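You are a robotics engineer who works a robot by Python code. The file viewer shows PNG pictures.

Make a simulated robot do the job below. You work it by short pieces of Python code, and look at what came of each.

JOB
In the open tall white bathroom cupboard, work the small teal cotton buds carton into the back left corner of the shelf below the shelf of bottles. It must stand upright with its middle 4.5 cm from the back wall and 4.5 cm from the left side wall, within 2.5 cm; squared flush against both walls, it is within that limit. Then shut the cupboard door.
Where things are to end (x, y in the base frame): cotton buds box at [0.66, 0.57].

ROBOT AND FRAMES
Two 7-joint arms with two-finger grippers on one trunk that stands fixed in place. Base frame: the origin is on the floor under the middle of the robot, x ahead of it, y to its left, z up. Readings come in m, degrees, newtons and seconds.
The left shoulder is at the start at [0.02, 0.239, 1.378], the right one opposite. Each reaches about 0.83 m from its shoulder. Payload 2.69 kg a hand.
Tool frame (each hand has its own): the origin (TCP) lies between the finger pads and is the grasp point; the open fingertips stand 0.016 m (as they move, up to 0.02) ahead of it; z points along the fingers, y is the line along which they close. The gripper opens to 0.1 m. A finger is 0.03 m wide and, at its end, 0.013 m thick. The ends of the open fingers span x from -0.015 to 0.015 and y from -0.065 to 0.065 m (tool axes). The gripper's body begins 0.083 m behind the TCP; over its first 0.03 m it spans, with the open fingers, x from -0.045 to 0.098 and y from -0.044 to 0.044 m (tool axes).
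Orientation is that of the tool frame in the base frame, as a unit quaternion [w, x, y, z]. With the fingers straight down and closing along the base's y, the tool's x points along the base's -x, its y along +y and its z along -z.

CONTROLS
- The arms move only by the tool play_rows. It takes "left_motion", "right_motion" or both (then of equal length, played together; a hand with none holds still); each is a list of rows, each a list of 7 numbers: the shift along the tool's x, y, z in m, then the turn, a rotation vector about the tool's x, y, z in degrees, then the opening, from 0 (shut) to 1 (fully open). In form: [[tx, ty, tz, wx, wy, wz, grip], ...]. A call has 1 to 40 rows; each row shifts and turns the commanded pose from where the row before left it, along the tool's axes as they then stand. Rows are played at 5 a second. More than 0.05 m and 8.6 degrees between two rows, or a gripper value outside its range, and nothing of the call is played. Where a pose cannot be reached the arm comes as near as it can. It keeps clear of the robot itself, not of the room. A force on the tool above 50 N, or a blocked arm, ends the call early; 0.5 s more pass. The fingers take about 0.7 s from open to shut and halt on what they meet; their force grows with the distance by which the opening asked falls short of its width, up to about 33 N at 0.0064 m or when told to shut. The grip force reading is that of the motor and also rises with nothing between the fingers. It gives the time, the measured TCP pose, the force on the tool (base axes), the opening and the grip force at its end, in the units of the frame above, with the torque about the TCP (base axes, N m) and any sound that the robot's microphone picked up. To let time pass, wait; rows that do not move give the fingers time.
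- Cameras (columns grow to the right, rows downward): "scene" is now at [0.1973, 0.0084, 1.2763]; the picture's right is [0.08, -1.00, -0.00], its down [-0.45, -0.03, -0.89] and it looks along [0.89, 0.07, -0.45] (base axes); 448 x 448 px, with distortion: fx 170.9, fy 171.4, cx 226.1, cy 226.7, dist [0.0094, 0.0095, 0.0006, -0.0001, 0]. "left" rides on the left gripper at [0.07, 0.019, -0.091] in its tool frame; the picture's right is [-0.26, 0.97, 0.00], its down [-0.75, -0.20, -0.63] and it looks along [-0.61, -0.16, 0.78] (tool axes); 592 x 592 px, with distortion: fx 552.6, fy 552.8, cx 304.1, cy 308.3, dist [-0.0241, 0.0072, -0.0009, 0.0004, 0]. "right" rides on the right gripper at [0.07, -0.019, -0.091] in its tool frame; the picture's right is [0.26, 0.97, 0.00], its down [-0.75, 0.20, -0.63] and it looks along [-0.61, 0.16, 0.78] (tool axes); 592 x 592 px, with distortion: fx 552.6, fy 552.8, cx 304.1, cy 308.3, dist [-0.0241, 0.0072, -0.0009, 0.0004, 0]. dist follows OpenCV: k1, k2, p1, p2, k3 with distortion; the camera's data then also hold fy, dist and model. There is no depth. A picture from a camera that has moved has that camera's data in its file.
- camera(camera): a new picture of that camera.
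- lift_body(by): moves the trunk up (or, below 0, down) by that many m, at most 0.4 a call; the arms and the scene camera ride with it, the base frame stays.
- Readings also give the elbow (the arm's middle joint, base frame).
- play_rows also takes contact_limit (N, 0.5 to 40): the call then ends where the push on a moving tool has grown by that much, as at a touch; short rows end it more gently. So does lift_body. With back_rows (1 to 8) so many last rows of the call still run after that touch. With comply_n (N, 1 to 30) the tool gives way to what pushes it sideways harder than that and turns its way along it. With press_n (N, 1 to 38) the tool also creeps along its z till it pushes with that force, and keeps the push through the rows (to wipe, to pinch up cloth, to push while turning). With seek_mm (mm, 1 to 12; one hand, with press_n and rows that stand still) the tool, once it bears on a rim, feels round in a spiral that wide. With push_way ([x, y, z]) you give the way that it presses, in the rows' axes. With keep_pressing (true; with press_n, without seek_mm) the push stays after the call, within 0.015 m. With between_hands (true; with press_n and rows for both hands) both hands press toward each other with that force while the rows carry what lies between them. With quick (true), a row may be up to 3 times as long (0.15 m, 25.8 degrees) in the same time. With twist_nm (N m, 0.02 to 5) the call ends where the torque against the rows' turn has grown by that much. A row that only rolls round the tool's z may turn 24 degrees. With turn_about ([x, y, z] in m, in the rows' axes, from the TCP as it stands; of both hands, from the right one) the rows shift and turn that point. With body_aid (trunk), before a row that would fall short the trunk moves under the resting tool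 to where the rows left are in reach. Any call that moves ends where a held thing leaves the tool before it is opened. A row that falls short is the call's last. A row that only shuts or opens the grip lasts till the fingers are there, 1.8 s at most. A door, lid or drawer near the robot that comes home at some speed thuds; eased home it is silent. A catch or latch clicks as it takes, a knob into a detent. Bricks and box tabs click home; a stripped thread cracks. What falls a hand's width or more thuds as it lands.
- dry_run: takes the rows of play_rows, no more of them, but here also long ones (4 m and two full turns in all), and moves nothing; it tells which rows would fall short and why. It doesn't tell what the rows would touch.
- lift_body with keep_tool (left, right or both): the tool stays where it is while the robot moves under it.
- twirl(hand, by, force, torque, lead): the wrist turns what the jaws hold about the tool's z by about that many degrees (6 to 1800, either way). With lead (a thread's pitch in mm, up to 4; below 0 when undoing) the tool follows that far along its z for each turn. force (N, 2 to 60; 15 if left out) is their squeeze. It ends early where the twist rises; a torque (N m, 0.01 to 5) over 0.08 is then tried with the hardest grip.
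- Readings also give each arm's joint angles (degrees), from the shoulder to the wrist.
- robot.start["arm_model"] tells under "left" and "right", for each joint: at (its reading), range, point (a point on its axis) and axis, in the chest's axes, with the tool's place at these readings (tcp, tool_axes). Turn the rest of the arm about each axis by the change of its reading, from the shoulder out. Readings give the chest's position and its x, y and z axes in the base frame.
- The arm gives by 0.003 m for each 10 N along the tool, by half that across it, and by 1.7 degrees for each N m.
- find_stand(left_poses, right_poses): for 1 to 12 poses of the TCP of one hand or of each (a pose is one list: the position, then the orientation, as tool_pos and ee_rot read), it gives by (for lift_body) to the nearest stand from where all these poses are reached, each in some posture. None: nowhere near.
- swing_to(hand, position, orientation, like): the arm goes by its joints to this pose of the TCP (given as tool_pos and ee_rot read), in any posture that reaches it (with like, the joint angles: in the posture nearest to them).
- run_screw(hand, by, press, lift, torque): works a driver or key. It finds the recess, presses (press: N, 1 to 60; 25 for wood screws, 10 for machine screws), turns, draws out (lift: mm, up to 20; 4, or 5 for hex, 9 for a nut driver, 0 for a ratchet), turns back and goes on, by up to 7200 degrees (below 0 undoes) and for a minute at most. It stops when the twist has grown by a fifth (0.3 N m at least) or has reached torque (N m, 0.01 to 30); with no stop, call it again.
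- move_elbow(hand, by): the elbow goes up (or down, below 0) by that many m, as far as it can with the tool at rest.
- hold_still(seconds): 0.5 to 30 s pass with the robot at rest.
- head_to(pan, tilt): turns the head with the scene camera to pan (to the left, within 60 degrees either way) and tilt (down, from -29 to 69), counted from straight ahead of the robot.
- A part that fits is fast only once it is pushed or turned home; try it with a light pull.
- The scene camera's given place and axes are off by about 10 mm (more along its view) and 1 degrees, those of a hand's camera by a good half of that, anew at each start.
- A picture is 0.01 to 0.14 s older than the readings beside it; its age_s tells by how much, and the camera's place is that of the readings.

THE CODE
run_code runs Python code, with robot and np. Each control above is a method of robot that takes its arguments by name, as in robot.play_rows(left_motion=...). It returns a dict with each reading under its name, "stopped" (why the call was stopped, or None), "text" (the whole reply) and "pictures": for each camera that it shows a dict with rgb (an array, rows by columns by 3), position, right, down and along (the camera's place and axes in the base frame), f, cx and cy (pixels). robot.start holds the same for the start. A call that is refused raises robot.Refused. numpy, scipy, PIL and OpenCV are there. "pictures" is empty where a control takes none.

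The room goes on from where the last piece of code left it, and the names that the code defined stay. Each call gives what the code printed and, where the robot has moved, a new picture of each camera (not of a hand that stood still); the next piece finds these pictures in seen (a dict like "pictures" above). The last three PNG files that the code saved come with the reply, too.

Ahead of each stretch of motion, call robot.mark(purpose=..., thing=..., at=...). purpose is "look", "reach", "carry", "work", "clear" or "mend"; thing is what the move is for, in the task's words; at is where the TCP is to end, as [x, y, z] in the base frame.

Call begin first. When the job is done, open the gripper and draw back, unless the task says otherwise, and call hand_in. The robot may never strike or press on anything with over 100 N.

Request:
begin()

```text
The code runs in /workdir/runs/start0.
time_s: 0.0
left_tool_pos: [0.2726, 0.2469, 1.4352]
left_ee_rot: [0.001, -0.001, 1.0, 0.003]
left_wrist_force: [-0.7, 0.2, -0.5]
left_wrist_torque: [-0.01, -0.03, 0.0]
left_opening: 0.1
left_grasp_force: 0.1
left_joint angles: [159.8, 57.0, 66.6, 123.3, 138.8, 101.8, -116.2]
left_elbow: [0.1019, 0.494, 1.5608]
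right_tool_pos: [0.4316, 0.0011, 1.4096]
right_ee_rot: [0.0, -0.001, 1.0, -0.002]
right_wrist_force: [-0.2, 0.6, 0.2]
right_wrist_torque: [0.01, 0.05, 0.03]
right_opening: 0.1002
right_grasp_force: 0.1
right_joint angles: [155.5, -6.3, 38.6, 79.4, -11.5, -77.0, 40.4]
right_elbow: [0.1736, -0.1867, 1.6577]
trunk travel left (down, up): [-0.605, 0.085]
chest position: [0.0236, -0.0009, 1.3772]
chest axes: [[0.9999, -0.0003, -0.0172], [0.0003, 1.0, -0.0001], [0.0172, 0.0001, 0.9999]]
head pan, tilt: [4.5, 25.8]
at 0 s; pictures: scene, right, left
```

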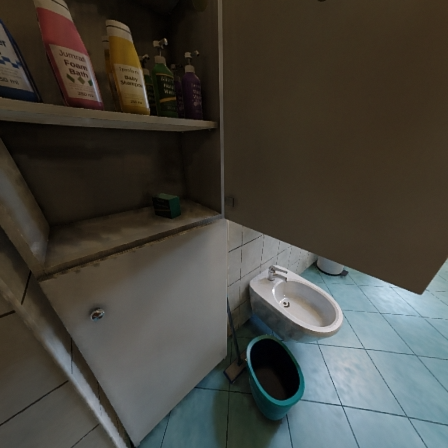

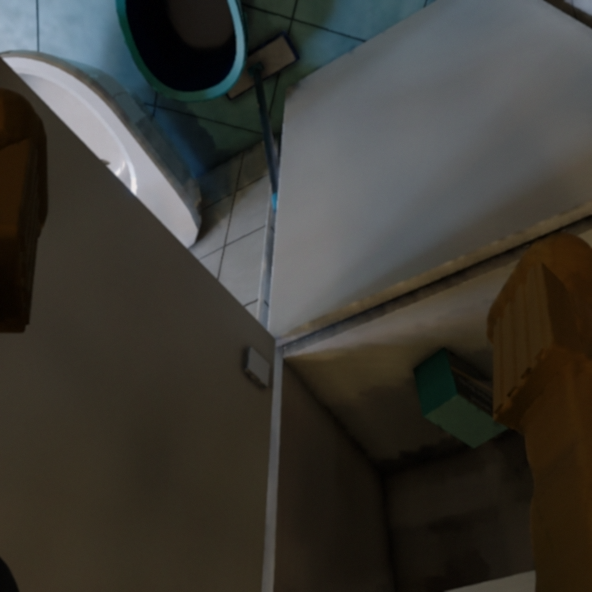

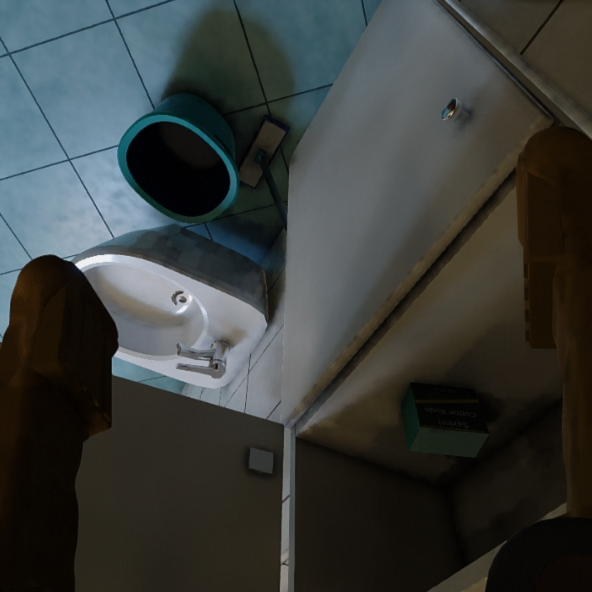

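```python
import cv2, json
from PIL import Image
S=robot.start
print(S.keys())
for k,p in S['pictures'].items():
    print(k,{a:(b if a!='rgb' else b.shape) for a,b in p.items()})
print(json.dumps(S['arm_model'],default=str)[:3000])
def save(p,name,crop=None,sc=2,g=0.55):
    im=p['rgb']
    if crop: im=im[crop[1]:crop[3],crop[0]:crop[2]]
    im=(255*(im/255.)**g).astype(np.uint8)
    im=cv2.resize(im,None,fx=sc,fy=sc,interpolation=cv2.INTER_CUBIC)
    Image.fromarray(im).save(name)
P0=S['pictures']
save(P0['scene'],'s.png',sc=3);save(P0['left'],'l.png');save(P0['right'],'r.png')
```

```text
dict_keys(['stopped', 'text', 'time_s', 'left_tool_pos', 'left_ee_rot', 'left_wrist_force', 'left_wrist_torque', 'left_opening', 'left_grasp_force', 'left_joint angles', 'left_elbow', 'right_tool_pos', 'right_ee_rot', 'right_wrist_force', 'right_wrist_torque', 'right_opening', 'right_grasp_force', 'right_joint angles', 'right_elbow', 'trunk travel left (down, up)', 'chest position', 'chest axes', 'head pan, tilt', 'pictures', 'arm_model'])
scene {'position': array([0.1973, 0.0084, 1.2763]), 'right': array([ 0.0784, -0.9969, -0.0013]), 'down': array([-0.4498, -0.0342, -0.8925]), 'along': array([ 0.8897,  0.0706, -0.4511]), 'f': 170.9, 'cx': 226.1, 'cy': 226.7, 'fy': 171.4, 'dist': array([ 0.0094,  0.0095,  0.0006, -0.0001,  0.    ]), 'model': 'radial', 'age_s': 0.053, 'rgb': (448, 448, 3)}
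right {'position': array([ 0.3618, -0.0163,  1.5019]), 'right': array([-0.2565,  0.9665, -0.0018]), 'down': array([0.7513, 0.2006, 0.6286]), 'along': array([ 0.6079,  0.16  , -0.7777]), 'f': 552.6, 'cx': 304.1, 'cy': 308.3, 'fy': 552.8, 'dist': array([-0.0241,  0.0072, -0.0009,  0.0004,  0.    ]), 'model': 'radial', 'age_s': 0.032, 'rgb': (592, 592, 3)}
left {'position': array([0.2036, 0.2661, 1.5253]), 'right': array([0.2549, 0.9669, 0.0054]), 'down': array([ 0.7503, -0.2014,  0.6297]), 'along': array([ 0.61  , -0.1565, -0.7768]), 'f': 552.6, 'cx': 304.1, 'cy': 308.3, 'fy': 552.8, 'dist': array([-0.0241,  0.0072, -0.0009,  0.0004,  0.    ]), 'model': 'radial', 'age_s': 0.048, 'rgb': (592, 592, 3)}
{"left": {"at": [159.8, 56.96, 66.59, 123.3, 138.82, 101.83, -116.24], "range": [[-66.0, 170.0], [-23.0, 147.0], [-147.0, 147.0], [2.0, 144.0], [-164.0, 164.0], [-115.0, 115.0], [-172.0, 172.0]], "point": [[-0.0037, 0.1697, 0.0004], [-0.0037, 0.2387, 0.0004], [0.0136, 0.3198, 0.0502], [0.0727, 0.4942, 0.1841], [0.128, 0.4231, 0.2269], [0.2143, 0.2453, 0.2705], [0.2163, 0.2457, 0.2155]], "axis": [[0.0, -1.0, -0.0001], [-0.9443, 0.0, 0.3291], [-0.1794, -0.8382, -0.515], [0.7569, 0.2167, -0.6165], [-0.4267, 0.8785, -0.2151], [0.8956, 0.4435, 0.0348], [-0.0358, -0.006, 0.9993]], "slides": [false, false, false, false, false, false, false], "tcp": [0.2217, 0.2466, 0.0656], "tool_axes": [[-0.9994, -0.0016, -0.0358], [-0.0018, 1.0, 0.006], [0.0358, 0.006, -0.9993]]}, "right": {"at": [155.48, -6.32, 38.63, 79.44, -11.45, -76.98, 40.37], "range": [[-66.0, 170.0], [-23.0, 147.0], [-147.0, 147.0], [2.0, 144.0], [-164.0, 164.0], [-115.0, 115.0], [-172.0, 172.0]], "point": [[-0.0037, -0.1699, 0.0004], [-0.0037, -0.2389, 0.0004], [0.0347, -0.2283, 0.0885], [0.1446, -0.1851, 0.2831], [0.2239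, -0.1253, 0.2924], [0.3756, 0.0023, 0.2516], [0.3775, 0.0021, 0.1967]], "axis": [[0.0, -1.0, -0.0001], [0.9168, 0.0, -0.3994], [0.3969, 0.11, 0.9112], [-0.6067, 0.7765, 0.1705], [0.7499, 0.6301, -0.2015], [0.647, -0.7621, 0.0243], [0.0343, -0.0028, -0.9994]], "slides": [false, false, false, false, false, false, false], "tcp": [0.3826, 0.0017, 0.0468], "tool_axes": [[-0.9994, 0.0003, -0.0343], [0.0004, 1.0, -0.0028], [0.0343, -0.0028, -0.9994]]}}
at 0 s; pictures: s.png, l.png, r.png
```

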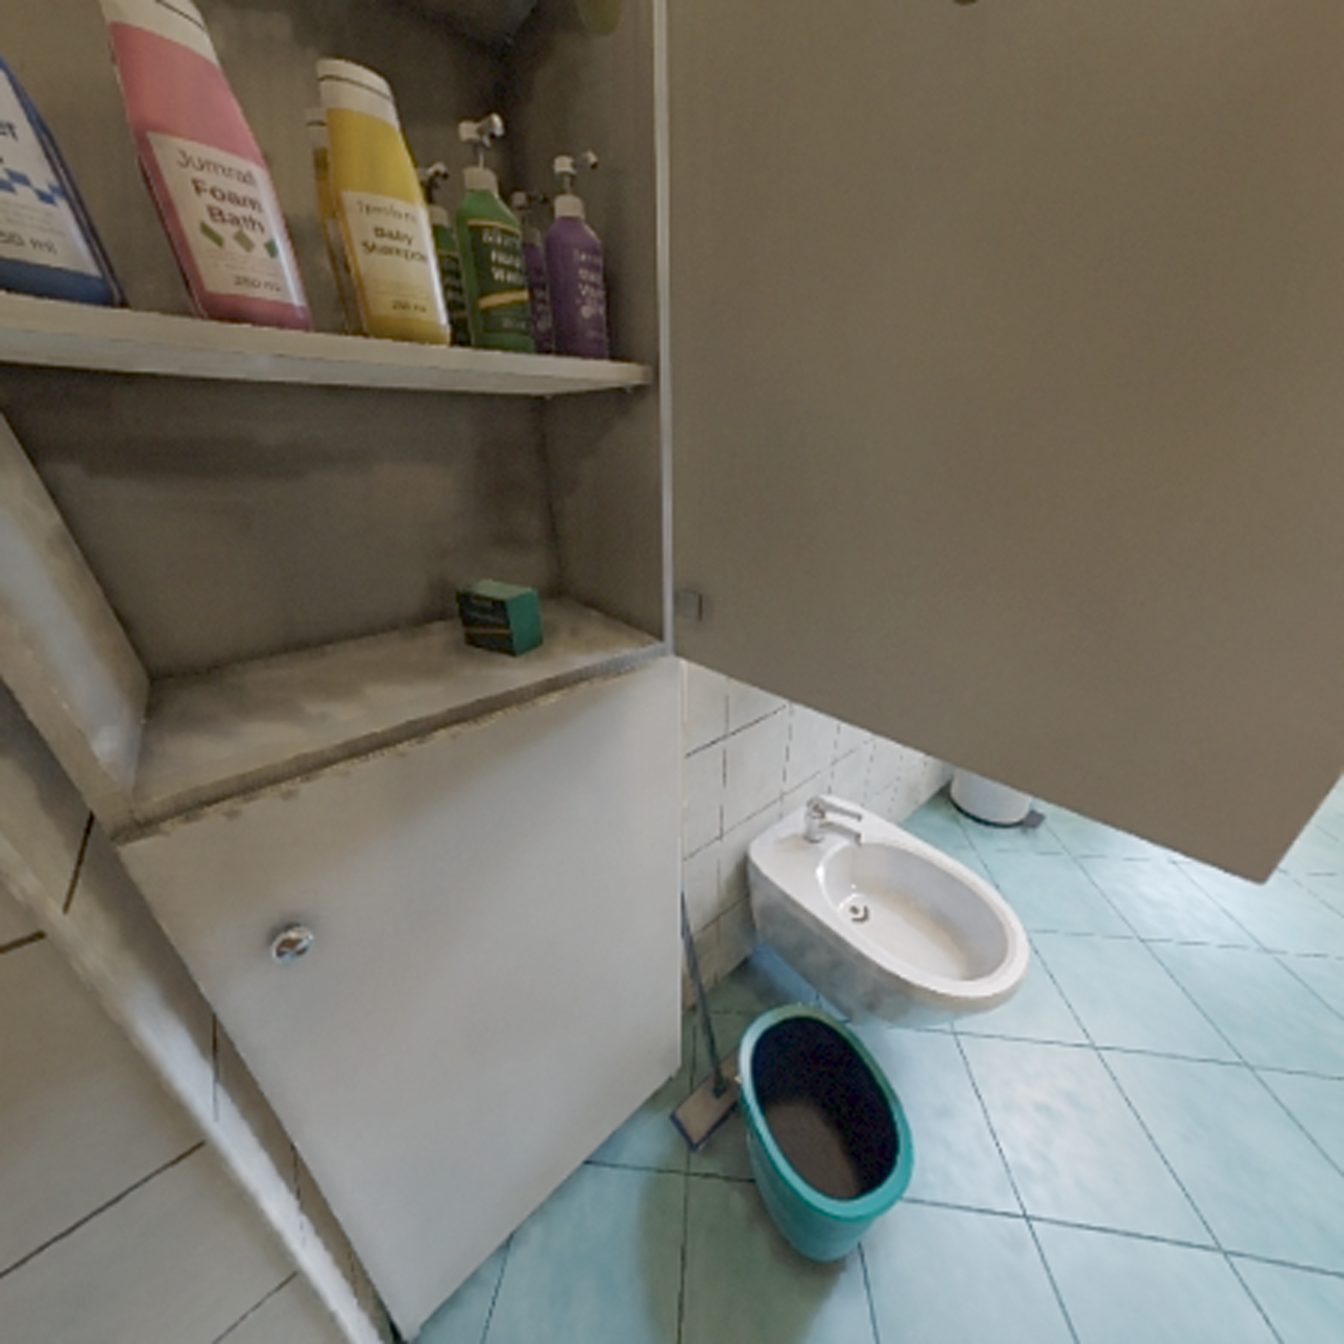

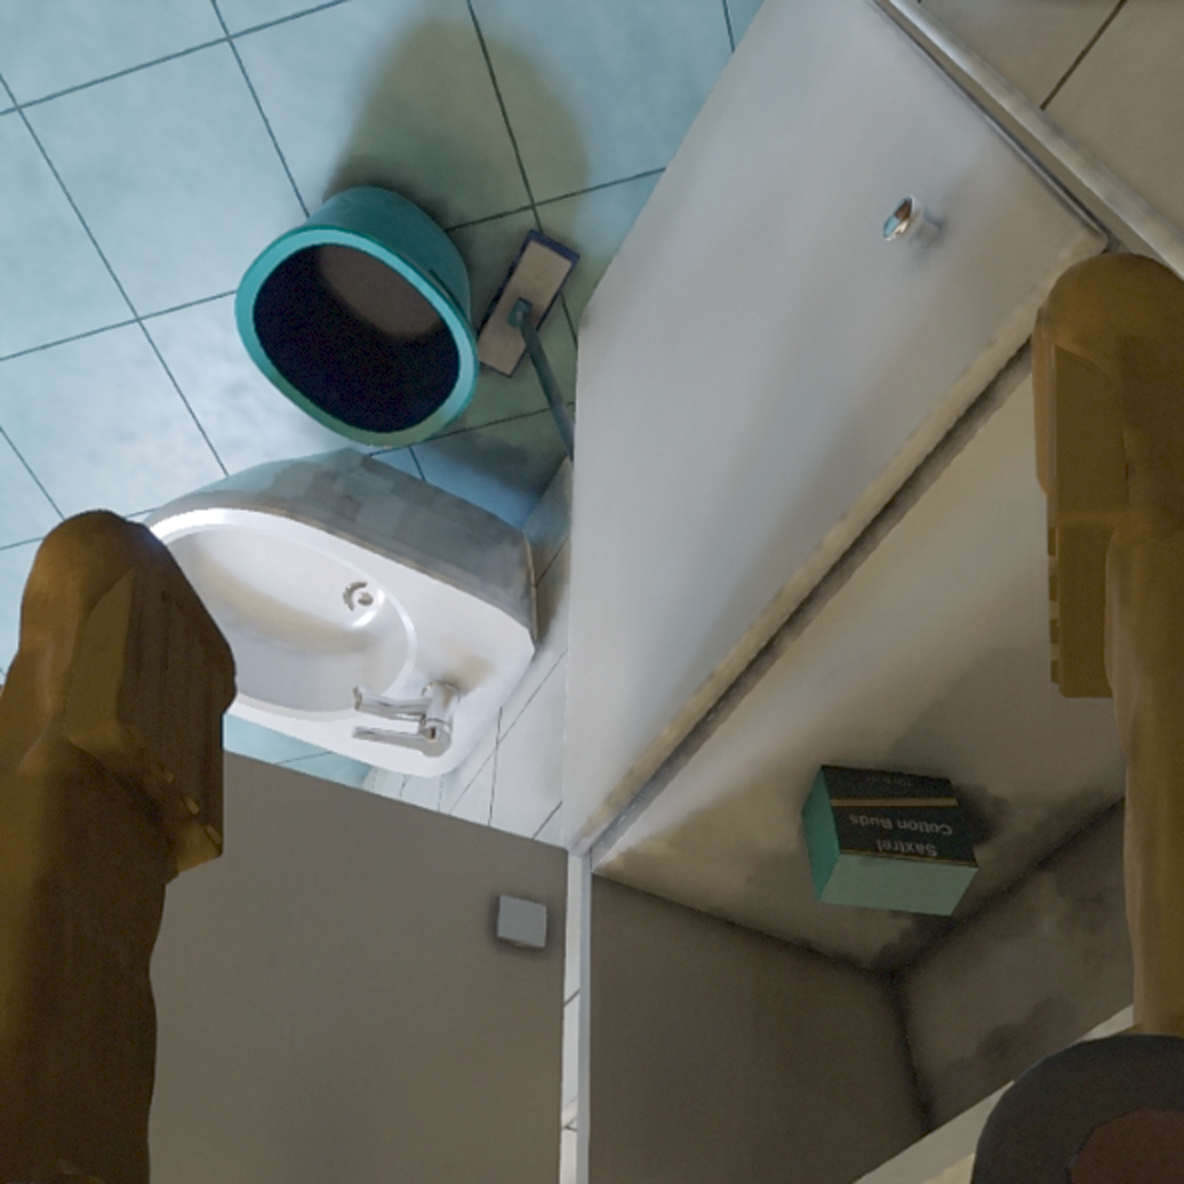

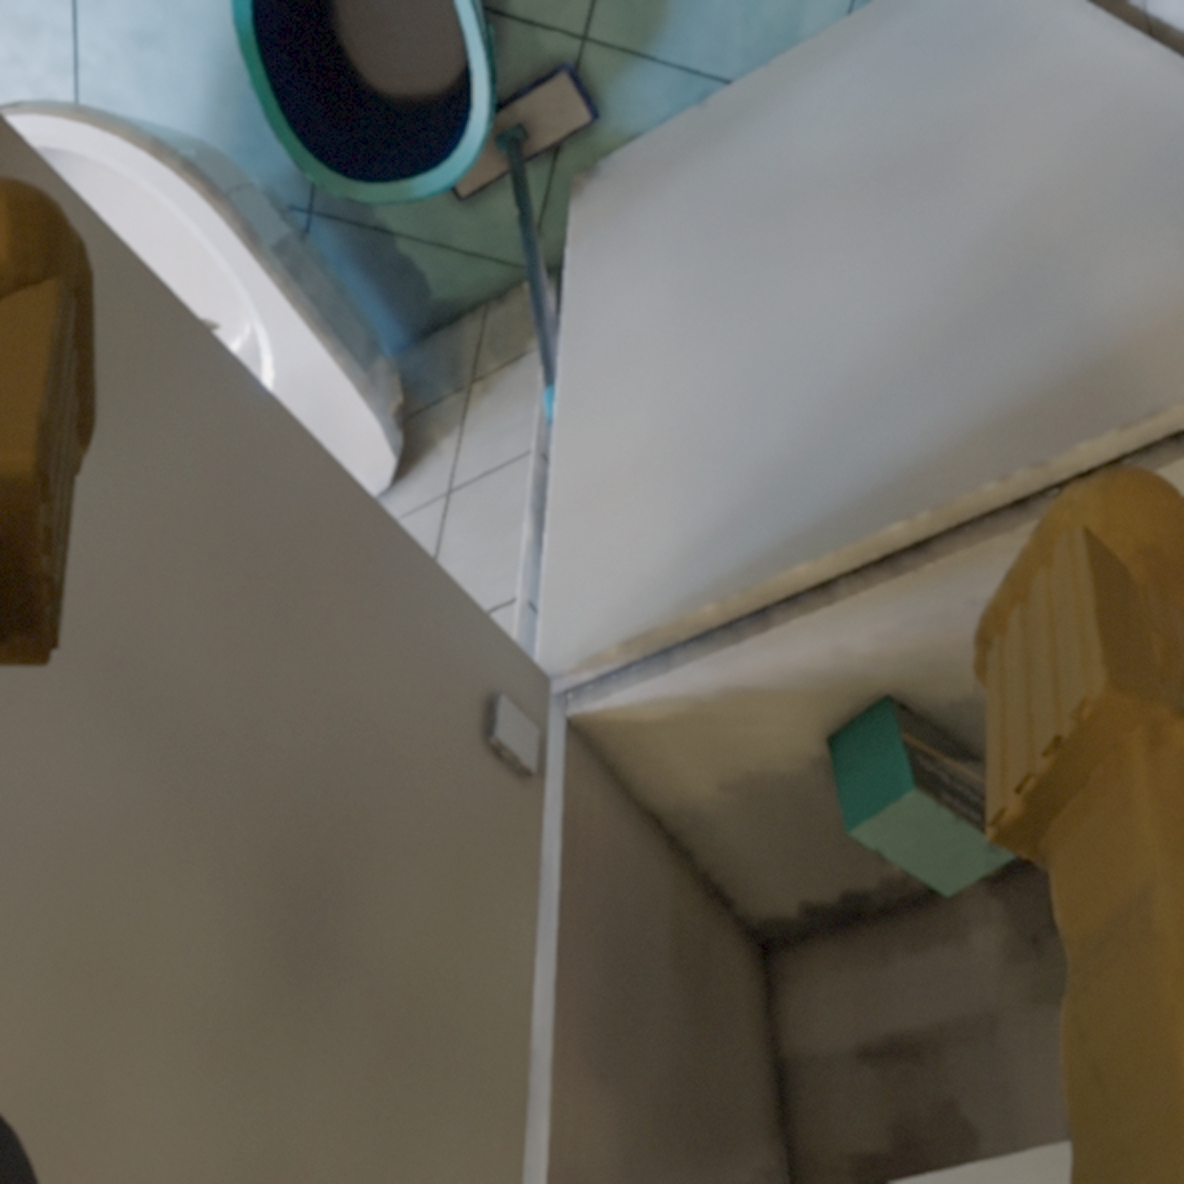

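```python
from scipy.spatial.transform import Rotation as Rot
np.set_printoptions(precision=4,suppress=True,linewidth=150)
def ray(p,u,v):
    K=np.array([[p['f'],0,p['cx']],[0,p.get('fy',p['f']),p['cy']],[0,0,1]])
    x,y=cv2.undistortPoints(np.array([[[u,v]]],float),K,np.array(p['dist']))[0,0]
    d=x*np.array(p['right'])+y*np.array(p['down'])+np.array(p['along'])
    return np.array(p['position']),d/np.linalg.norm(d)
def proj(p,X):
    X=np.atleast_2d(X)-np.array(p['position'])
    c=np.stack([X@np.array(p['right']),X@np.array(p['down']),X@np.array(p['along'])],1)
    K=np.array([[p['f'],0,p['cx']],[0,p.get('fy',p['f']),p['cy']],[0,0,1]])
    return cv2.projectPoints(c,np.zeros(3),np.zeros(3),K,np.array(p['dist']))[0][:,0]
def tri(rs):
    A=np.zeros((3,3));b=np.zeros(3)
    for o,d in rs:
        M=np.eye(3)-np.outer(d,d);A+=M;b+=M@o
    X=np.linalg.solve(A,b)
    return X,[round(float(np.linalg.norm(np.cross(X-o,d))),4) for o,d in rs]
def onz(r,z):
    o,d=r;return o+d*(z-o[2])/d[2]
sc={'scene':3,'left':2,'right':2}
def R0(c,u,v): return ray(P0[c],(u+.5)/sc[c]-.5,(v+.5)/sc[c]-.5)
pts={'FR':dict(scene=(665,642),left=(593,872),right=(567,714)),
'BR':dict(scene=(563,596),left=(893,975),right=(765,945)),
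'tnr':dict(scene=(506,601),left=(838,852),right=(915,787)),
'tfr':dict(scene=(537,590),left=(820,901),right=(849,833)),
'tfl':dict(scene=(486,579),left=(951,915),right=(948,896)),
'tnl':dict(scene=(457,591),left=(977,868)),
'bnr':dict(scene=(516,656),left=(823,766),right=(889,697)),
'bnl':dict(scene=(466,644),left=(949,779)),
'bfr':dict(scene=(542,641),left=(803,815),right=(829,738)),
'doorhinge':dict(scene=(673,655),left=(567,849),right=(551,680)),
'lowdoorTL':dict(scene=(118,848),left=(1108,243)),
'knob':dict(scene=(290,945),left=(900,219)),
'mop':dict(scene=(695,1150),left=(536,230),right=(568,64)),
}
for k,v in pts.items():
    print(k,*tri([R0(c,*uv) for c,uv in v.items()]), tri([R0(c,*uv) for c,uv in v.items() if c!='scene']) if len(v)==3 else '')
```

```text
FR [0.8401 0.0829 1.0057] [0.0051, 0.0064, 0.0066] (array([0.8451, 0.0847, 0.9989]), [0.0058, 0.0058])
BR [1.0442 0.2865 1.0017] [0.0077, 0.0053, 0.0058] (array([1.0456, 0.2906, 0.9985]), [0.004, 0.004])
tnr [0.7657 0.2646 1.0851] [0.0046, 0.0031, 0.0038] (array([0.7639, 0.2665, 1.0854]), [0.0025, 0.0025])
tfr [0.8152 0.2455 1.0831] [0.0066, 0.0043, 0.0048] (array([0.8141, 0.2487, 1.0821]), [0.003, 0.003])
tfl [0.8526 0.3274 1.0847] [0.0063, 0.004, 0.0042] (array([0.8531, 0.3308, 1.0822]), [0.0025, 0.0025])
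tnl [0.8222 0.3505 1.0772] [0.0029, 0.0029] 
bnr [0.7671 0.2651 1.0118] [0.0061, 0.0043, 0.0047] (array([0.7667, 0.2681, 1.0099]), [0.0032, 0.0032])
bnl [0.8166 0.3502 1.0049] [0.0031, 0.0031] 
bfr [0.8085 0.2439 1.0148] [0.0059, 0.0054, 0.0058] (array([0.8116, 0.2473, 1.0091]), [0.0046, 0.0046])
doorhinge [0.8225 0.0689 0.9952] [0.0034, 0.0052, 0.0057] (array([0.8274, 0.0696, 0.9887]), [0.0049, 0.0049])
lowdoorTL [0.4627 0.4587 0.9829] [0.0009, 0.0009] 
knob [0.4761 0.3802 0.8573] [0.0018, 0.0018] 
mop [ 0.7151  0.0217 -0.0551] [0.0031, 0.013, 0.0123] (array([ 0.7131,  0.0236, -0.0498]), [0.0126, 0.0126])
at 0 s; pictures: none, as the robot has not moved
```

```python
for n,uv in dict(BL=(148,680),FL=(133,800),FR=(665,642),BR=(563,596)).items(): print(n,onz(R0('scene',*uv),1.005))
print('door end',onz(R0('scene',1265,883),0.99))
def zoom(p,name,crop,sc=8,g=0.5,step=10,marks=None):
    im=p['rgb'][crop[1]:crop[3],crop[0]:crop[2]].astype(float)
    im=(255*np.clip(im/np.percentile(im,99.5),0,1)**g).astype(np.uint8)
    im=cv2.resize(im,None,fx=sc,fy=sc,interpolation=cv2.INTER_CUBIC).copy()
    for u in range((crop[0]//step+1)*step,crop[2],step):
        x=int((u-crop[0]+.5)*sc);cv2.line(im,(x,0),(x,10),(255,255,0),1);cv2.putText(im,str(u),(x-12,22),0,.4,(255,255,0),1)
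    for v in range((crop[1]//step+1)*step,crop[3],step):
        y=int((v-crop[1]+.5)*sc);cv2.line(im,(0,y),(10,y),(255,255,0),1);cv2.putText(im,str(v),(12,y+4),0,.4,(255,255,0),1)
    if marks is not None:
        for u,v in marks: cv2.circle(im,(int((u-crop[0]+.5)*sc),int((v-crop[1]+.5)*sc)),3,(255,0,0),1)
    Image.fromarray(im).save(name)
zoom(P0['left'],'l.png',(385,365,505,475));zoom(P0['right'],'r.png',(400,335,520,460));zoom(P0['scene'],'s.png',(0,100,240,300),sc=5,step=20,g=.6)
```

```text
BL [0.6893 0.6654 1.005 ]
FL [0.4919 0.4673 1.005 ]
FR [0.8499 0.0799 1.005 ]
BR [1.0442 0.2789 1.005 ]
door end [ 0.4886 -0.3702  0.99  ]
at 0 s; pictures: l.png, r.png, s.png
```

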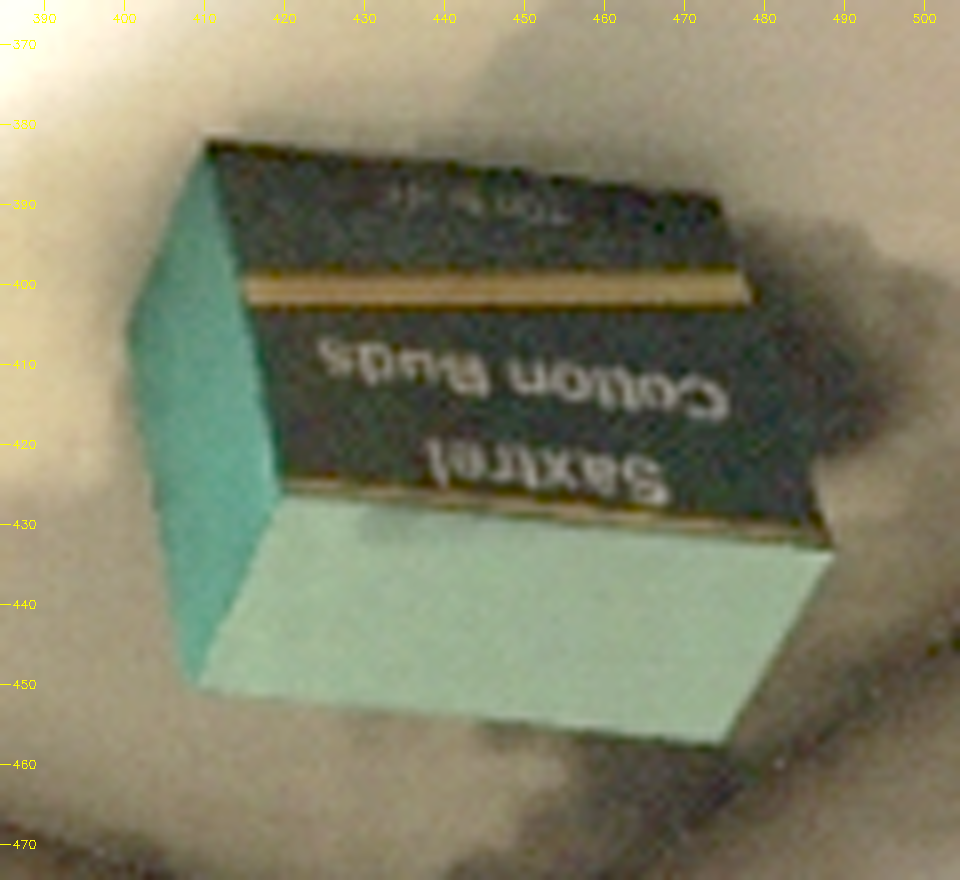

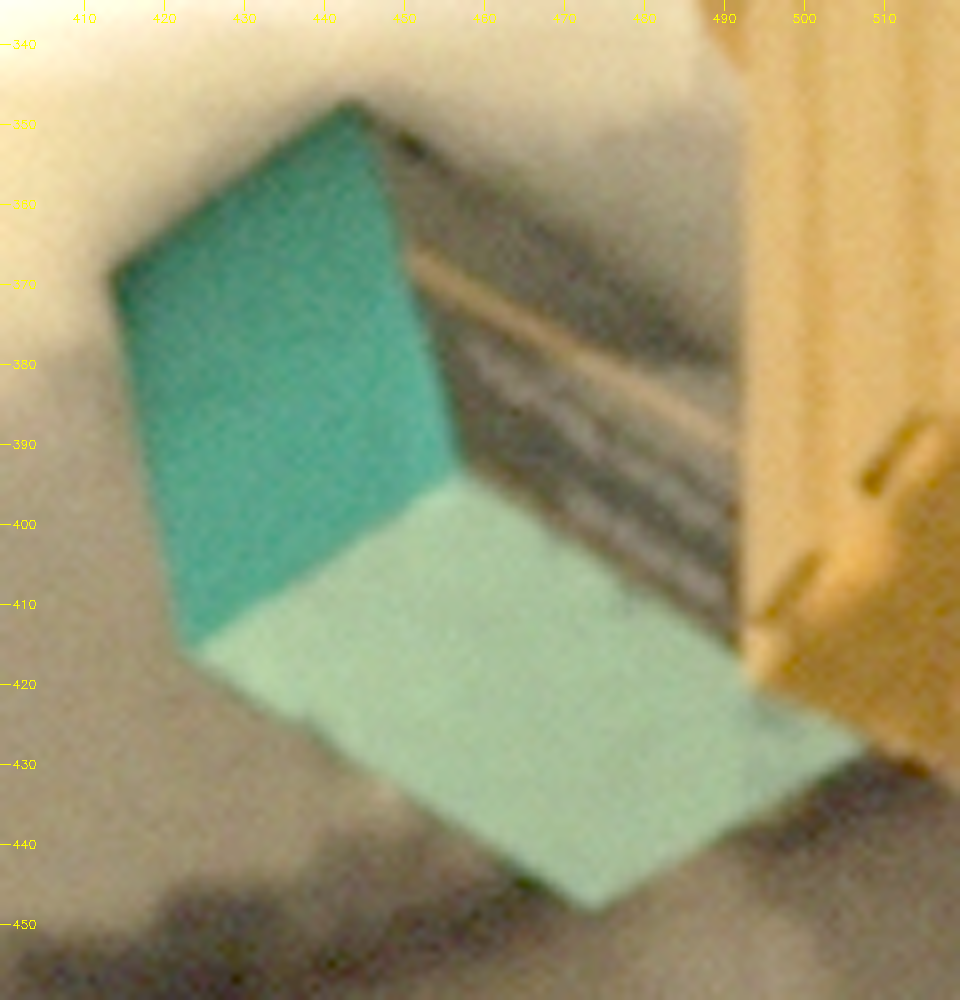

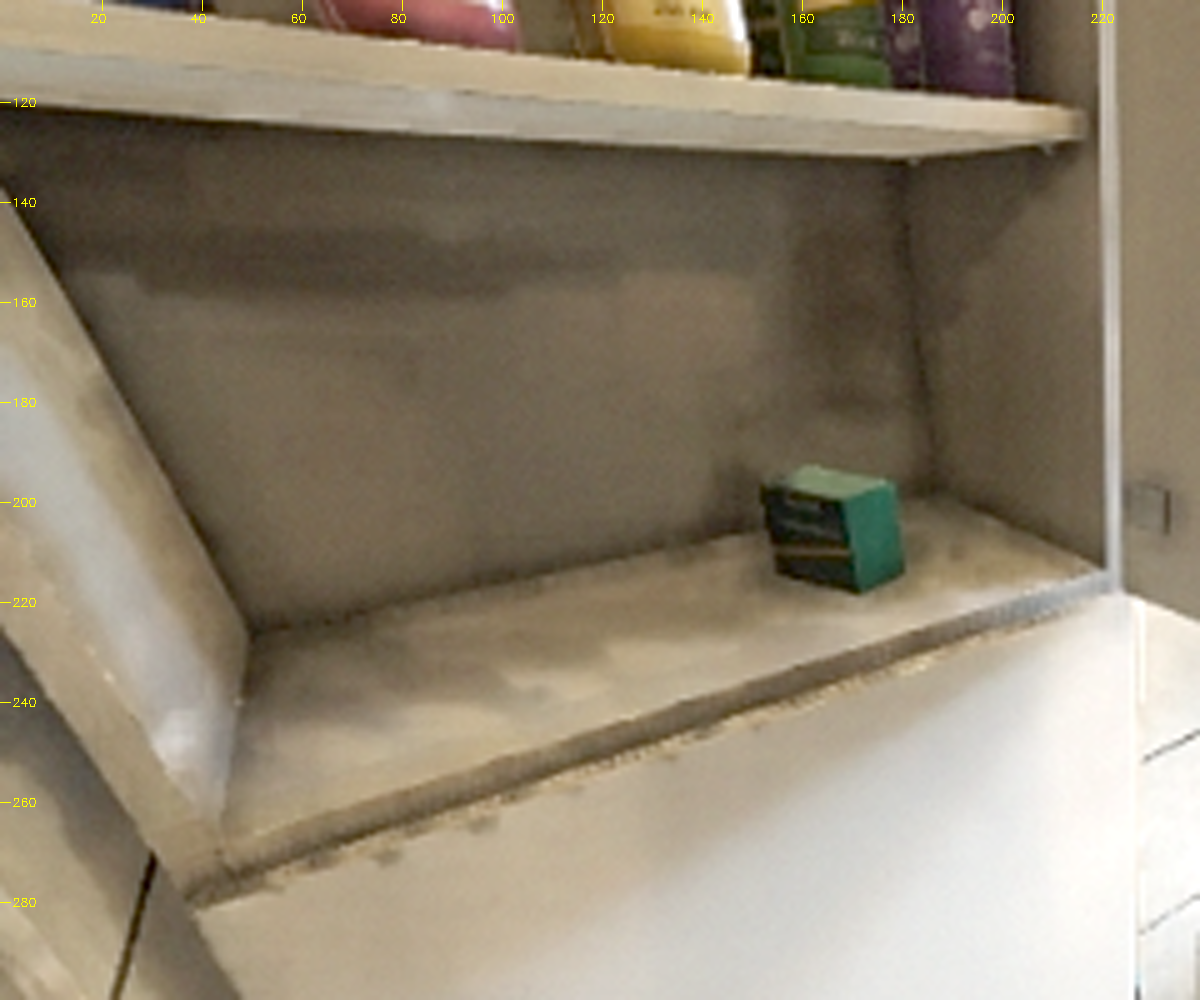

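```python
robot.mark(purpose="look",thing="back left corner of the cupboard shelf",at=list(S['left_tool_pos']))
r=robot.head_to(pan=42,tilt=12)
print(r['text'])
P1=robot.camera(camera='scene')['pictures']['scene']
print({a:b for a,b in P1.items() if a!='rgb'})
save(P1,'s.png',sc=3)
```

```text
time_s: 1.4
left_tool_pos: [0.2703, 0.2478, 1.4339]
left_ee_rot: [0.001, 0.0, 1.0, 0.004]
left_wrist_force: [-1.2, 0.2, -0.1]
left_wrist_torque: [0.0, 0.03, 0.03]
left_opening: 0.1
left_grasp_force: 0.0
left_joint angles: [159.7, 57.2, 66.5, 123.5, 138.6, 101.8, -116.3]
left_elbow: [0.1018, 0.4957, 1.5569]
right_tool_pos: [0.4305, 0.0019, 1.4092]
right_ee_rot: [-0.001, -0.001, 1.0, -0.002]
right_wrist_force: [-0.2, -1.2, 0.4]
right_wrist_torque: [-0.03, -0.02, 0.03]
right_opening: 0.1002
right_grasp_force: 0.1
right_joint angles: [155.5, -6.3, 38.5, 79.7, -11.5, -76.9, 40.3]
right_elbow: [0.1736, -0.1867, 1.6577]
trunk travel left (down, up): [-0.605, 0.085]
chest position: [0.0235, -0.0009, 1.3772]
chest axes: [[0.9999, -0.0003, -0.0172], [0.0003, 1.0, -0.0001], [0.0172, 0.0001, 0.9999]]
head pan, tilt: [41.9, 12.1]
{'position': array([0.1728, 0.0722, 1.3023]), 'right': array([ 0.6674, -0.7446, -0.0114]), 'down': array([-0.1733, -0.1403, -0.9748]), 'along': array([ 0.7243,  0.6526, -0.2227]), 'f': 170.9, 'cx': 226.1, 'cy': 226.7, 'fy': 171.4, 'dist': array([ 0.0094,  0.0095,  0.0006, -0.0001,  0.    ]), 'model': 'radial', 'age_s': 0.022}
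at 1 s; pictures: scene, s.png
```

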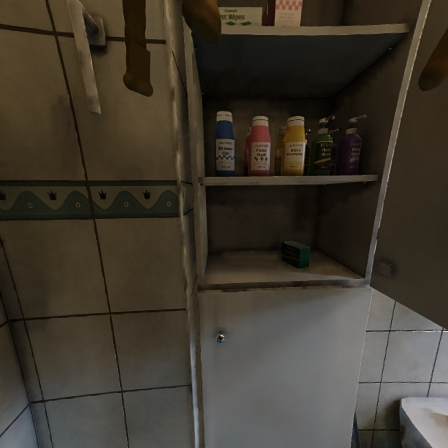

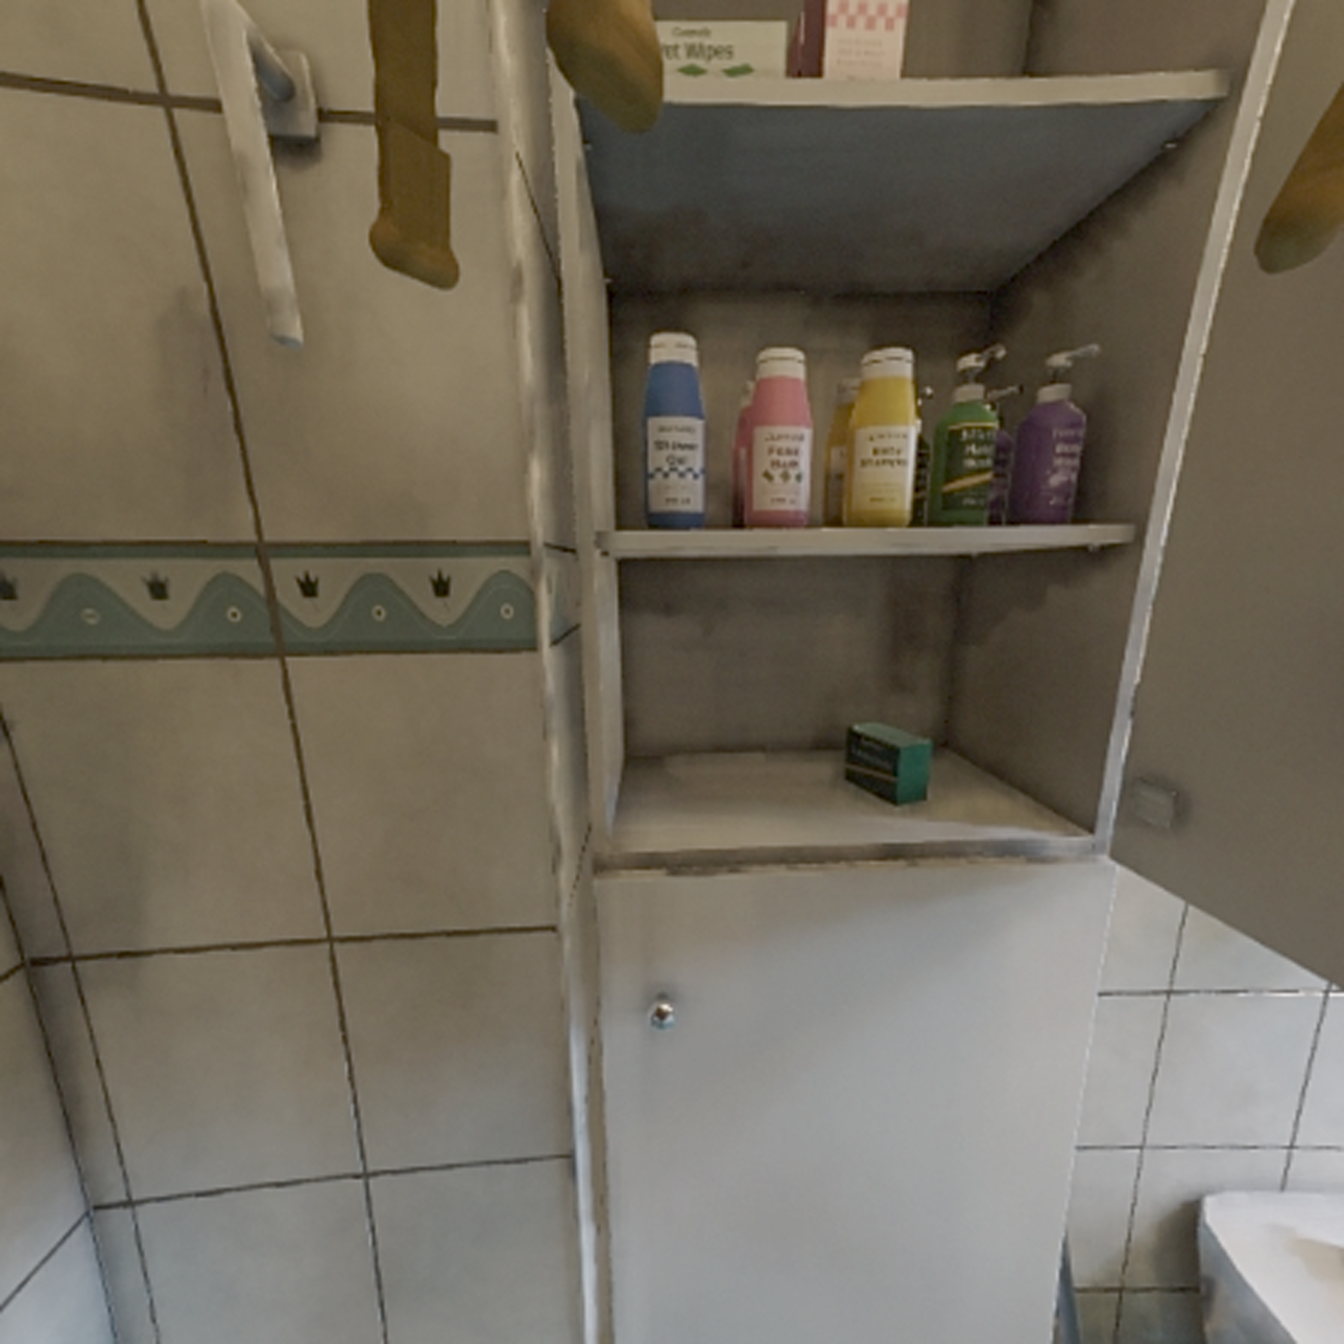

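```python
from scipy.optimize import least_squares
def corr(p,e):
    R=np.stack([p['right'],p['down'],p['along']],1); R=Rot.from_matrix(R).as_matrix()
    R2=R@Rot.from_rotvec(e[3:]).as_matrix()
    q=dict(p);q['position']=np.array(p['position'])+R@e[:3];q['right'],q['down'],q['along']=R2.T
    return q
def px(u,v,s,o=(0,0)): return ((u+.5)/s-.5+o[0],(v+.5)/s-.5+o[1])
obs=[]
def add(p,cam,d,s,o=(0,0),sig=1):
    for k,uv in d.items(): obs.append((p,cam,k,np.array(px(*uv,s,o)),sig))
add(P0['left'],'left',dict(tnr=(282,495),tfr=(197,687),tfl=(725,746),tnl=(834,552),bnr=(206,142),bnl=(718,197),bfr=(127,325)),8,(385,365),.5)
add(P0['right'],'right',dict(tnr=(464,470),tfr=(188,655),tfl=(592,912),bnr=(355,102),bfr=(108,275)),8,(400,335),.6)
add(P0['scene'],'scene',dict(tnr=(843,502),tfr=(893,482),tfl=(811,465),tnl=(761,485),bnr=(860,593),bnl=(777,573),bfr=(904,570),BL=(247,634),FL=(224,853),FR=(1106,570),BR=(937,493),UBR=(905,158),UFR=(1086,137),UFRt=(1086,110),hinge=(1122,593),LDTL=(195,912)),5,(0,100),.6)
add(P0['left'],'left',dict(FR=(593,872),BR=(893,975),hinge=(567,849),knob=(900,219),LDTL=(1108,243)),2,sig=1.5)
add(P0['right'],'right',dict(FR=(567,714),BR=(765,945),hinge=(551,680)),2,sig=1.5)
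add(P0['scene'],'scene',dict(knob=(290,945),tile=(66,912)),3,sig=1)
add(P1,'scene',dict(BL=(625,757),FL=(611,851),FR=(1094,834),BR=(944,747),UBR=(967,556),UFR=(1133,541),UFRt=(1135,524),UFL=(606,549),UFLt=(605,532),UBL=(617,558),knob=(662,1015),hinge=(1109,856),LDTL=(595,879),tnr=(898,745),tfr=(931,740),tnl=(847,727),tfl=(881,723),bnr=(895,805),bfr=(927,799),bnl=(845,778),U2FR=(1228,97),U2BR=(997,290),U2BL=(609,292)),3,sig=.7)
obs=[o for o in obs if o[2]!='tile']
names=['ox','oy','oz','yaw','W','D','H','D2','T','H2','bx','by','byaw','bl','bw','bh']
x0=np.r_[.662,.634,1.01,np.radians(43),.53,.28,.27,.25,.018,.6,.81,.3,np.radians(62),.095,.052,.075,np.zeros(18),.82,.07,.99,.476,.38,.857,.46,.46,.98]
ci={'scene':0,'left':1,'right':2}
def model(x):
    g=dict(zip(names,x));O=x[:3];U=np.array([np.cos(g['yaw']),np.sin(g['yaw']),0]);V=np.array([-U[1],U[0],0]);Z=np.array([0,0,1.])
    M=dict(BL=O,BR=O-V*g['W'],FL=O-U*g['D'],FR=O-U*g['D']-V*g['W'])
    M['UBL']=O+Z*g['H'];M['UBR']=M['BR']+Z*g['H'];M['UFL']=M['UBL']-U*g['D2'];M['UFR']=M['UBR']-U*g['D2'];M['UFLt']=M['UFL']+Z*g['T'];M['UFRt']=M['UFR']+Z*g['T']
    M['U2BL']=O+Z*g['H2'];M['U2BR']=M['BR']+Z*g['H2'];M['U2FR']=M['U2BR']-U*g['D2']
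    a=np.array([np.cos(g['byaw']),np.sin(g['byaw']),0]);b=np.array([-a[1],a[0],0]);c=np.array([g['bx'],g['by'],O[2]])
    for t,h in(('t',1),('b',0)):
        for n,s in(('n',1),('f',-1)):
            for l,q in(('l',1),('r',-1)): M[t+n+l]=c+Z*h*g['bh']+b*s*g['bw']/2+a*q*g['bl']/2
    M['hinge']=x[34:37];M['knob']=x[37:40];M['LDTL']=x[40:43]
    M['tgt']=O-.045*(U+V)
    return M
def res(x,usetgt=True):
    M=model(x);r=[]
    for p,cam,k,uv,sig in obs:
        e=x[16+6*ci[cam]:22+6*ci[cam]]
        r+=list((proj(corr(p,e),M[k])[0]-uv)/sig)
    r+=list(x[16:22]/np.r_[.006,.006,.01,[np.radians(.7)]*3])
    for i in(22,28): r+=list(x[i:i+6]/np.r_[.004,.004,.006,[np.radians(.4)]*3])
    if usetgt: r+=list((M['tgt'][:2]-[.66,.57])/.004)
    return np.array(r)
for ut in(False,True):
    f=least_squares(res,x0,args=(ut,),loss='soft_l1',x_scale=.01)
    sd=np.sqrt(np.diag(np.linalg.inv(f.jac.T@f.jac)))
    print(f.cost,{n:(round(np.degrees(v),1) if 'yaw' in n else round(v,4)) for n,v in zip(names,f.x)});print(sd[:16]);print(f.x[16:34].reshape(3,6),f.x[34:],model(f.x)['tgt'])
X=f.x
print([(o[1],o[2],np.round(rr,1)) for o,rr in zip(obs,res(X)[:2*len(obs)].reshape(-1,2)) if np.abs(rr).max()>2])
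```

```text
30.817027229988824 {'ox': np.float64(0.651), 'oy': np.float64(0.624), 'oz': np.float64(1.0317), 'yaw': np.float64(45.1), 'W': np.float64(0.4937), 'D': np.float64(0.2699), 'H': np.float64(0.2911), 'D2': np.float64(0.2572), 'T': np.float64(0.0155), 'H2': np.float64(0.6142), 'bx': np.float64(0.7861), 'by': np.float64(0.2887), 'byaw': np.float64(64.6), 'bl': np.float64(0.0877), 'bw': np.float64(0.0479), 'bh': np.float64(0.0728)}
[0.0111 0.0118 0.0083 0.0077 0.0088 0.0057 0.0052 0.0052 0.0015 0.0106 0.0116 0.0065 0.0095 0.0017 0.0011 0.0014]
[[-0.0068 -0.0007 -0.0063  0.0112 -0.0011  0.0007]
 [-0.0018 -0.0008 -0.0055 -0.0001 -0.0096  0.0127]
 [ 0.0041  0.002   0.0037 -0.0024  0.0038 -0.0014]] [0.7962 0.0706 1.0193 0.4645 0.3727 0.8804 0.4509 0.4491 1.0023] [0.6511 0.5604 1.0317]
31.157586100297543 {'ox': np.float64(0.6594), 'oy': np.float64(0.6331), 'oz': np.float64(1.026), 'yaw': np.float64(45.0), 'W': np.float64(0.5006), 'D': np.float64(0.2742), 'H': np.float64(0.2951), 'D2': np.float64(0.2612), 'T': np.float64(0.0157), 'H2': np.float64(0.6224), 'bx': np.float64(0.7952), 'by': np.float64(0.2923), 'byaw': np.float64(64.6), 'bl': np.float64(0.089), 'bw': np.float64(0.0486), 'bh': np.float64(0.0738)}
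[0.0037 0.0036 0.0048 0.0058 0.0031 0.0024 0.002  0.0023 0.0015 0.0039 0.0042 0.0032 0.0089 0.0008 0.0007 0.0007]
[[-0.0071  0.0005 -0.0045  0.0106 -0.0004  0.001 ]
 [-0.0005 -0.0005 -0.0059 -0.0009 -0.0068  0.0121]
 [ 0.0031  0.0036  0.0048 -0.0042  0.0031 -0.0013]] [0.8056 0.0712 1.0133 0.4684 0.3767 0.8742 0.4547 0.4538 0.9974] [0.6594 0.5694 1.026 ]
[('scene', 'FL', array([-0.1, -2.5])), ('scene', 'UFL', array([-2.7,  0.4])), ('scene', 'UFLt', array([-2.6, -0.1]))]
at 1 s; pictures: none, as the robot has not moved
```

```python
E={c:X[16+6*i:22+6*i] for c,i in ci.items()}
def rr(p,c,u,v,s): return ray(corr(p,E[c]),*px(u,v,s))
O=X[:3].copy();U=np.array([1,1,0])/2**.5;V=np.array([-1,1,0])/2**.5;Z=np.array([0,0,1.])
def cf(p): p=np.array(p)-[O[0],O[1],0];return np.stack([p@U,p@V,p@Z],-1)
def bf(u,v,z): return np.array([O[0],O[1],0])+u*U+v*V+z*Z
a,e=tri([rr(P1,'scene',556,929,3),rr(P0['scene'],'scene',45,935,3),rr(P0['left'],'left',1043,107,2)]);print(a,cf(a),e)
b,e=tri([rr(P1,'scene',570,1156,3),rr(P0['scene'],'scene',203,1142,3)]);print(b,cf(b),e)
def onu(r,u): o,d=r;return o+d*(u-cf(o)[0])/(d@U)
uw=cf(a)[0]
for n,uv in dict(t1=(329,939),t2=(366,1175),t3=(570,1156),corner=(27,961),corner2=(92,1209),plate=(295,100),tip=(288,342)).items(): print(n,cf(onu(rr(P1,'scene',*uv,3),uw)),cf(onu(rr(P1,'scene',*uv,3),uw-.05)))
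de=onz(rr(P0['scene'],'scene',1265,883,3),X[36]);print('door end',de,np.linalg.norm(de-X[34:37]),np.degrees(np.arctan2(*(de-X[34:37])[1::-1])))
print('hinge',cf(X[34:37]),'LDTL',cf(X[40:43]),'knob',cf(X[37:40]),'box',cf([X[10],X[11],0]),'shoulder',cf([.02,.239,1.378]),'elbow',cf(S['left_elbow']))
AM=S['arm_model'];CA=np.array(S['chest axes']).T;CP=np.array(S['chest position'])
def fk(h,q,dz=0):
    m=AM[h];R=np.eye(3);t=np.zeros(3);P=[]
    for i in range(7):
        p=np.array(m['point'][i]);ax=np.array(m['axis'][i]);ax=ax/np.linalg.norm(ax)
        P.append(R@p+t)
        Ri=cv2.Rodrigues(ax*np.radians(q[i]-m['at'][i]))[0]
        t=R@(p-Ri@p)+t;R=R@Ri
    P.append(R@np.array(m['tcp'])+t)
    return np.array(P)@CA.T+CP+[0,0,dz],CA@R@np.array(m['tool_axes']).T
for h in('left','right'):
    P,R=fk(h,S[h+'_joint angles']);print(P,R,S[h+'_tool_pos'],S[h+'_elbow'])
    print(fk(h,[0]*7))
```

```text
[0.387  0.4259 0.9923] [-0.3391  0.0461  0.9923] [0.0004, 0.0017, 0.0017]
[0.3877 0.4272 0.7427] [-0.3377  0.0466  0.7427] [0.0009, 0.0009]
t1 [-0.3391  0.2387  0.9956] [-0.3891  0.2037  1.0335]
t2 [-0.3391  0.2379  0.7435] [-0.3891  0.203   0.8124]
t3 [-0.3391  0.0469  0.7434] [-0.3891  0.0355  0.8123]
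corner [-0.3391  0.4665  0.9964] [-0.3891  0.4034  1.0341]
corner2 [-0.3391  0.467   0.7453] [-0.3891  0.4038  0.814 ]
plate [-0.3391  0.164   1.5824] [-0.3891  0.1383  1.5479]
tip [-0.3391  0.1949  1.4544] [-0.3891  0.1653  1.4357]
door end [ 0.4667 -0.3372  1.0133] 0.5306944256099868 -129.68903140838015
hinge [-0.2939 -0.5007  1.0133] LDTL [-0.2715  0.018   0.9974] knob [-0.3164 -0.0462  0.8742] box [-0.145 -0.337  0.   ] shoulder [-0.7308  0.1735  1.378 ] elbow [-0.4926  0.2959  1.5608]
[[0.02   0.1688 1.3776]
 [0.02   0.2378 1.3776]
 [0.0381 0.3189 1.4271]
 [0.0995 0.4934 1.5598]
 [0.1556 0.4224 1.6017]
 [0.2426 0.2446 1.644 ]
 [0.2437 0.2449 1.589 ]
 [0.2466 0.2457 1.439 ]] [[-0.9999 -0.0023  0.0193]
 [-0.0022  1.      0.0049]
 [-0.0193  0.0049 -0.9998]] [0.2726, 0.2469, 1.4352] [0.1019, 0.494, 1.5608]
(array([[ 0.02  ,  0.1688,  1.3776],
       [ 0.02  ,  0.2378,  1.3777],
       [ 0.02  ,  0.2378,  1.2809],
       [-0.0096,  0.2378,  1.0552],
       [ 0.02  ,  0.2379,  0.9599],
       [ 0.0199,  0.2379,  0.7575],
       [ 0.02  ,  0.2379,  0.7025],
       [ 0.02  ,  0.2379,  0.5525]]), array([[-1.0001,  0.0004,  0.    ],
       [ 0.0004,  1.    ,  0.0001],
       [-0.    ,  0.0001, -1.    ]]))
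[[ 0.0199 -0.1708  1.3777]
 [ 0.0198 -0.2398  1.3777]
 [ 0.0597 -0.2292  1.4651]
 [ 0.1729 -0.1861  1.6579]
 [ 0.2524 -0.1264  1.6659]
 [ 0.4036  0.001   1.6227]
 [ 0.4046  0.0008  1.5678]
 [ 0.4073  0.0003  1.4178]] [[-0.9999  0.0017  0.0183]
 [ 0.0017  1.     -0.0033]
 [-0.0183 -0.0033 -0.9999]] [0.4316, 0.0011, 1.4096] [0.1736, -0.1867, 1.6577]
(array([[ 0.0199, -0.1708,  1.3777],
       [ 0.0198, -0.2398,  1.3777],
       [ 0.0198, -0.2398,  1.281 ],
       [-0.0097, -0.2398,  1.0553],
       [ 0.0198, -0.2399,  0.96  ],
       [ 0.0198, -0.2398,  0.7576],
       [ 0.0198, -0.2398,  0.7027],
       [ 0.0198, -0.2398,  0.5527]]), array([[-1.    ,  0.0003,  0.0001],
       [ 0.0003,  1.    ,  0.    ],
       [-0.0001,  0.    , -1.    ]]))
at 1 s; pictures: none, as the robot has not moved
```

```python
def Rt(yaw,pitch,roll=0):
    y,p=np.radians([yaw,pitch]);z=np.array([np.cos(y)*np.cos(p),np.sin(y)*np.cos(p),-np.sin(p)])
    x=np.array([np.cos(y)*np.sin(p),np.sin(y)*np.sin(p),np.cos(p)])
    return np.stack([x,np.cross(z,x),z],1)@Rot.from_euler('z',roll,degrees=True).as_matrix()
def quat(R): q=Rot.from_matrix(R).as_quat();return [float(q[3]),*map(float,q[:3])]
def mat(q): return Rot.from_quat([*q[1:],q[0]]).as_matrix()
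c=np.array([X[10],X[11],1.07]);A=np.array([np.cos(X[12]),np.sin(X[12]),0])
for yaw in(30,35,40,45,50,55):
    for off in(.01,.025):
        p=c-off*A
        try: r=robot.find_stand(left_poses=[list(p)+quat(Rt(yaw,15))]);print(yaw,off,r['text'][:200])
        except robot.Refused as e: print(yaw,off,e)
```

```text
30 0.01 by: None
30 0.025 by: None
35 0.01 by: None
35 0.025 by: None
40 0.01 by: None
40 0.025 by: None
45 0.01 by: None
45 0.025 by: None
50 0.01 by: None
50 0.025 by: None
55 0.01 by: None
55 0.025 by: None
at 1 s; pictures: scene
```

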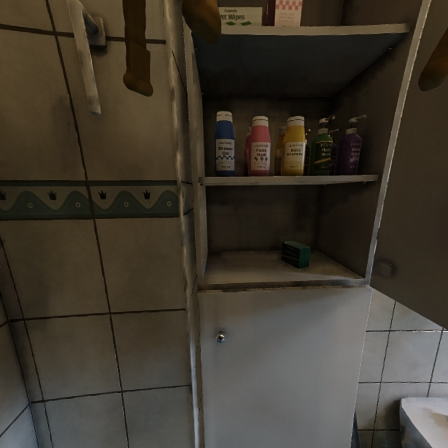

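```python
def fs(p,R,h='left'):
    r=robot.find_stand(**{h+'_poses':[list(map(float,p))+quat(R)]});return r.get('by')
for yaw in(-25,-10,5,20,30,45):
    out=[]
    for x in(.68,.72,.75,.77,.79,.81):
        p=np.array([x,.28,1.07]);R=Rt(yaw,10);w=p-.205*R[:,2]
        out.append((x,round(float(np.hypot(w[0]-.02,w[1]-.238)),3),fs(p,R)))
    print(yaw,out)
```

```text
-25 [(0.68, 0.494, -0.2), (0.72, 0.532, -0.2), (0.75, 0.562, -0.2), (0.77, 0.581, -0.2), (0.79, 0.601, None), (0.81, 0.62, None)]
-10 [(0.68, 0.468, -0.1), (0.72, 0.507, -0.2), (0.75, 0.537, -0.2), (0.77, 0.557, -0.2), (0.79, 0.576, -0.2), (0.81, 0.596, None)]
5 [(0.68, 0.46, -0.1), (0.72, 0.499, -0.2), (0.75, 0.529, -0.2), (0.77, 0.549, -0.2), (0.79, 0.569, -0.2), (0.81, 0.589, -0.3)]
20 [(0.68, 0.471, -0.1), (0.72, 0.511, -0.2), (0.75, 0.541, -0.2), (0.77, 0.561, -0.2), (0.79, 0.581, -0.2), (0.81, 0.601, None)]
30 [(0.68, 0.489, -0.2), (0.72, 0.528, -0.2), (0.75, 0.558, -0.2), (0.77, 0.578, -0.2), (0.79, 0.598, None), (0.81, 0.618, None)]
45 [(0.68, 0.527, -0.2), (0.72, 0.566, -0.2), (0.75, 0.596, None), (0.77, 0.616, None), (0.79, 0.635, None), (0.81, 0.655, None)]
at 1 s; pictures: scene
```

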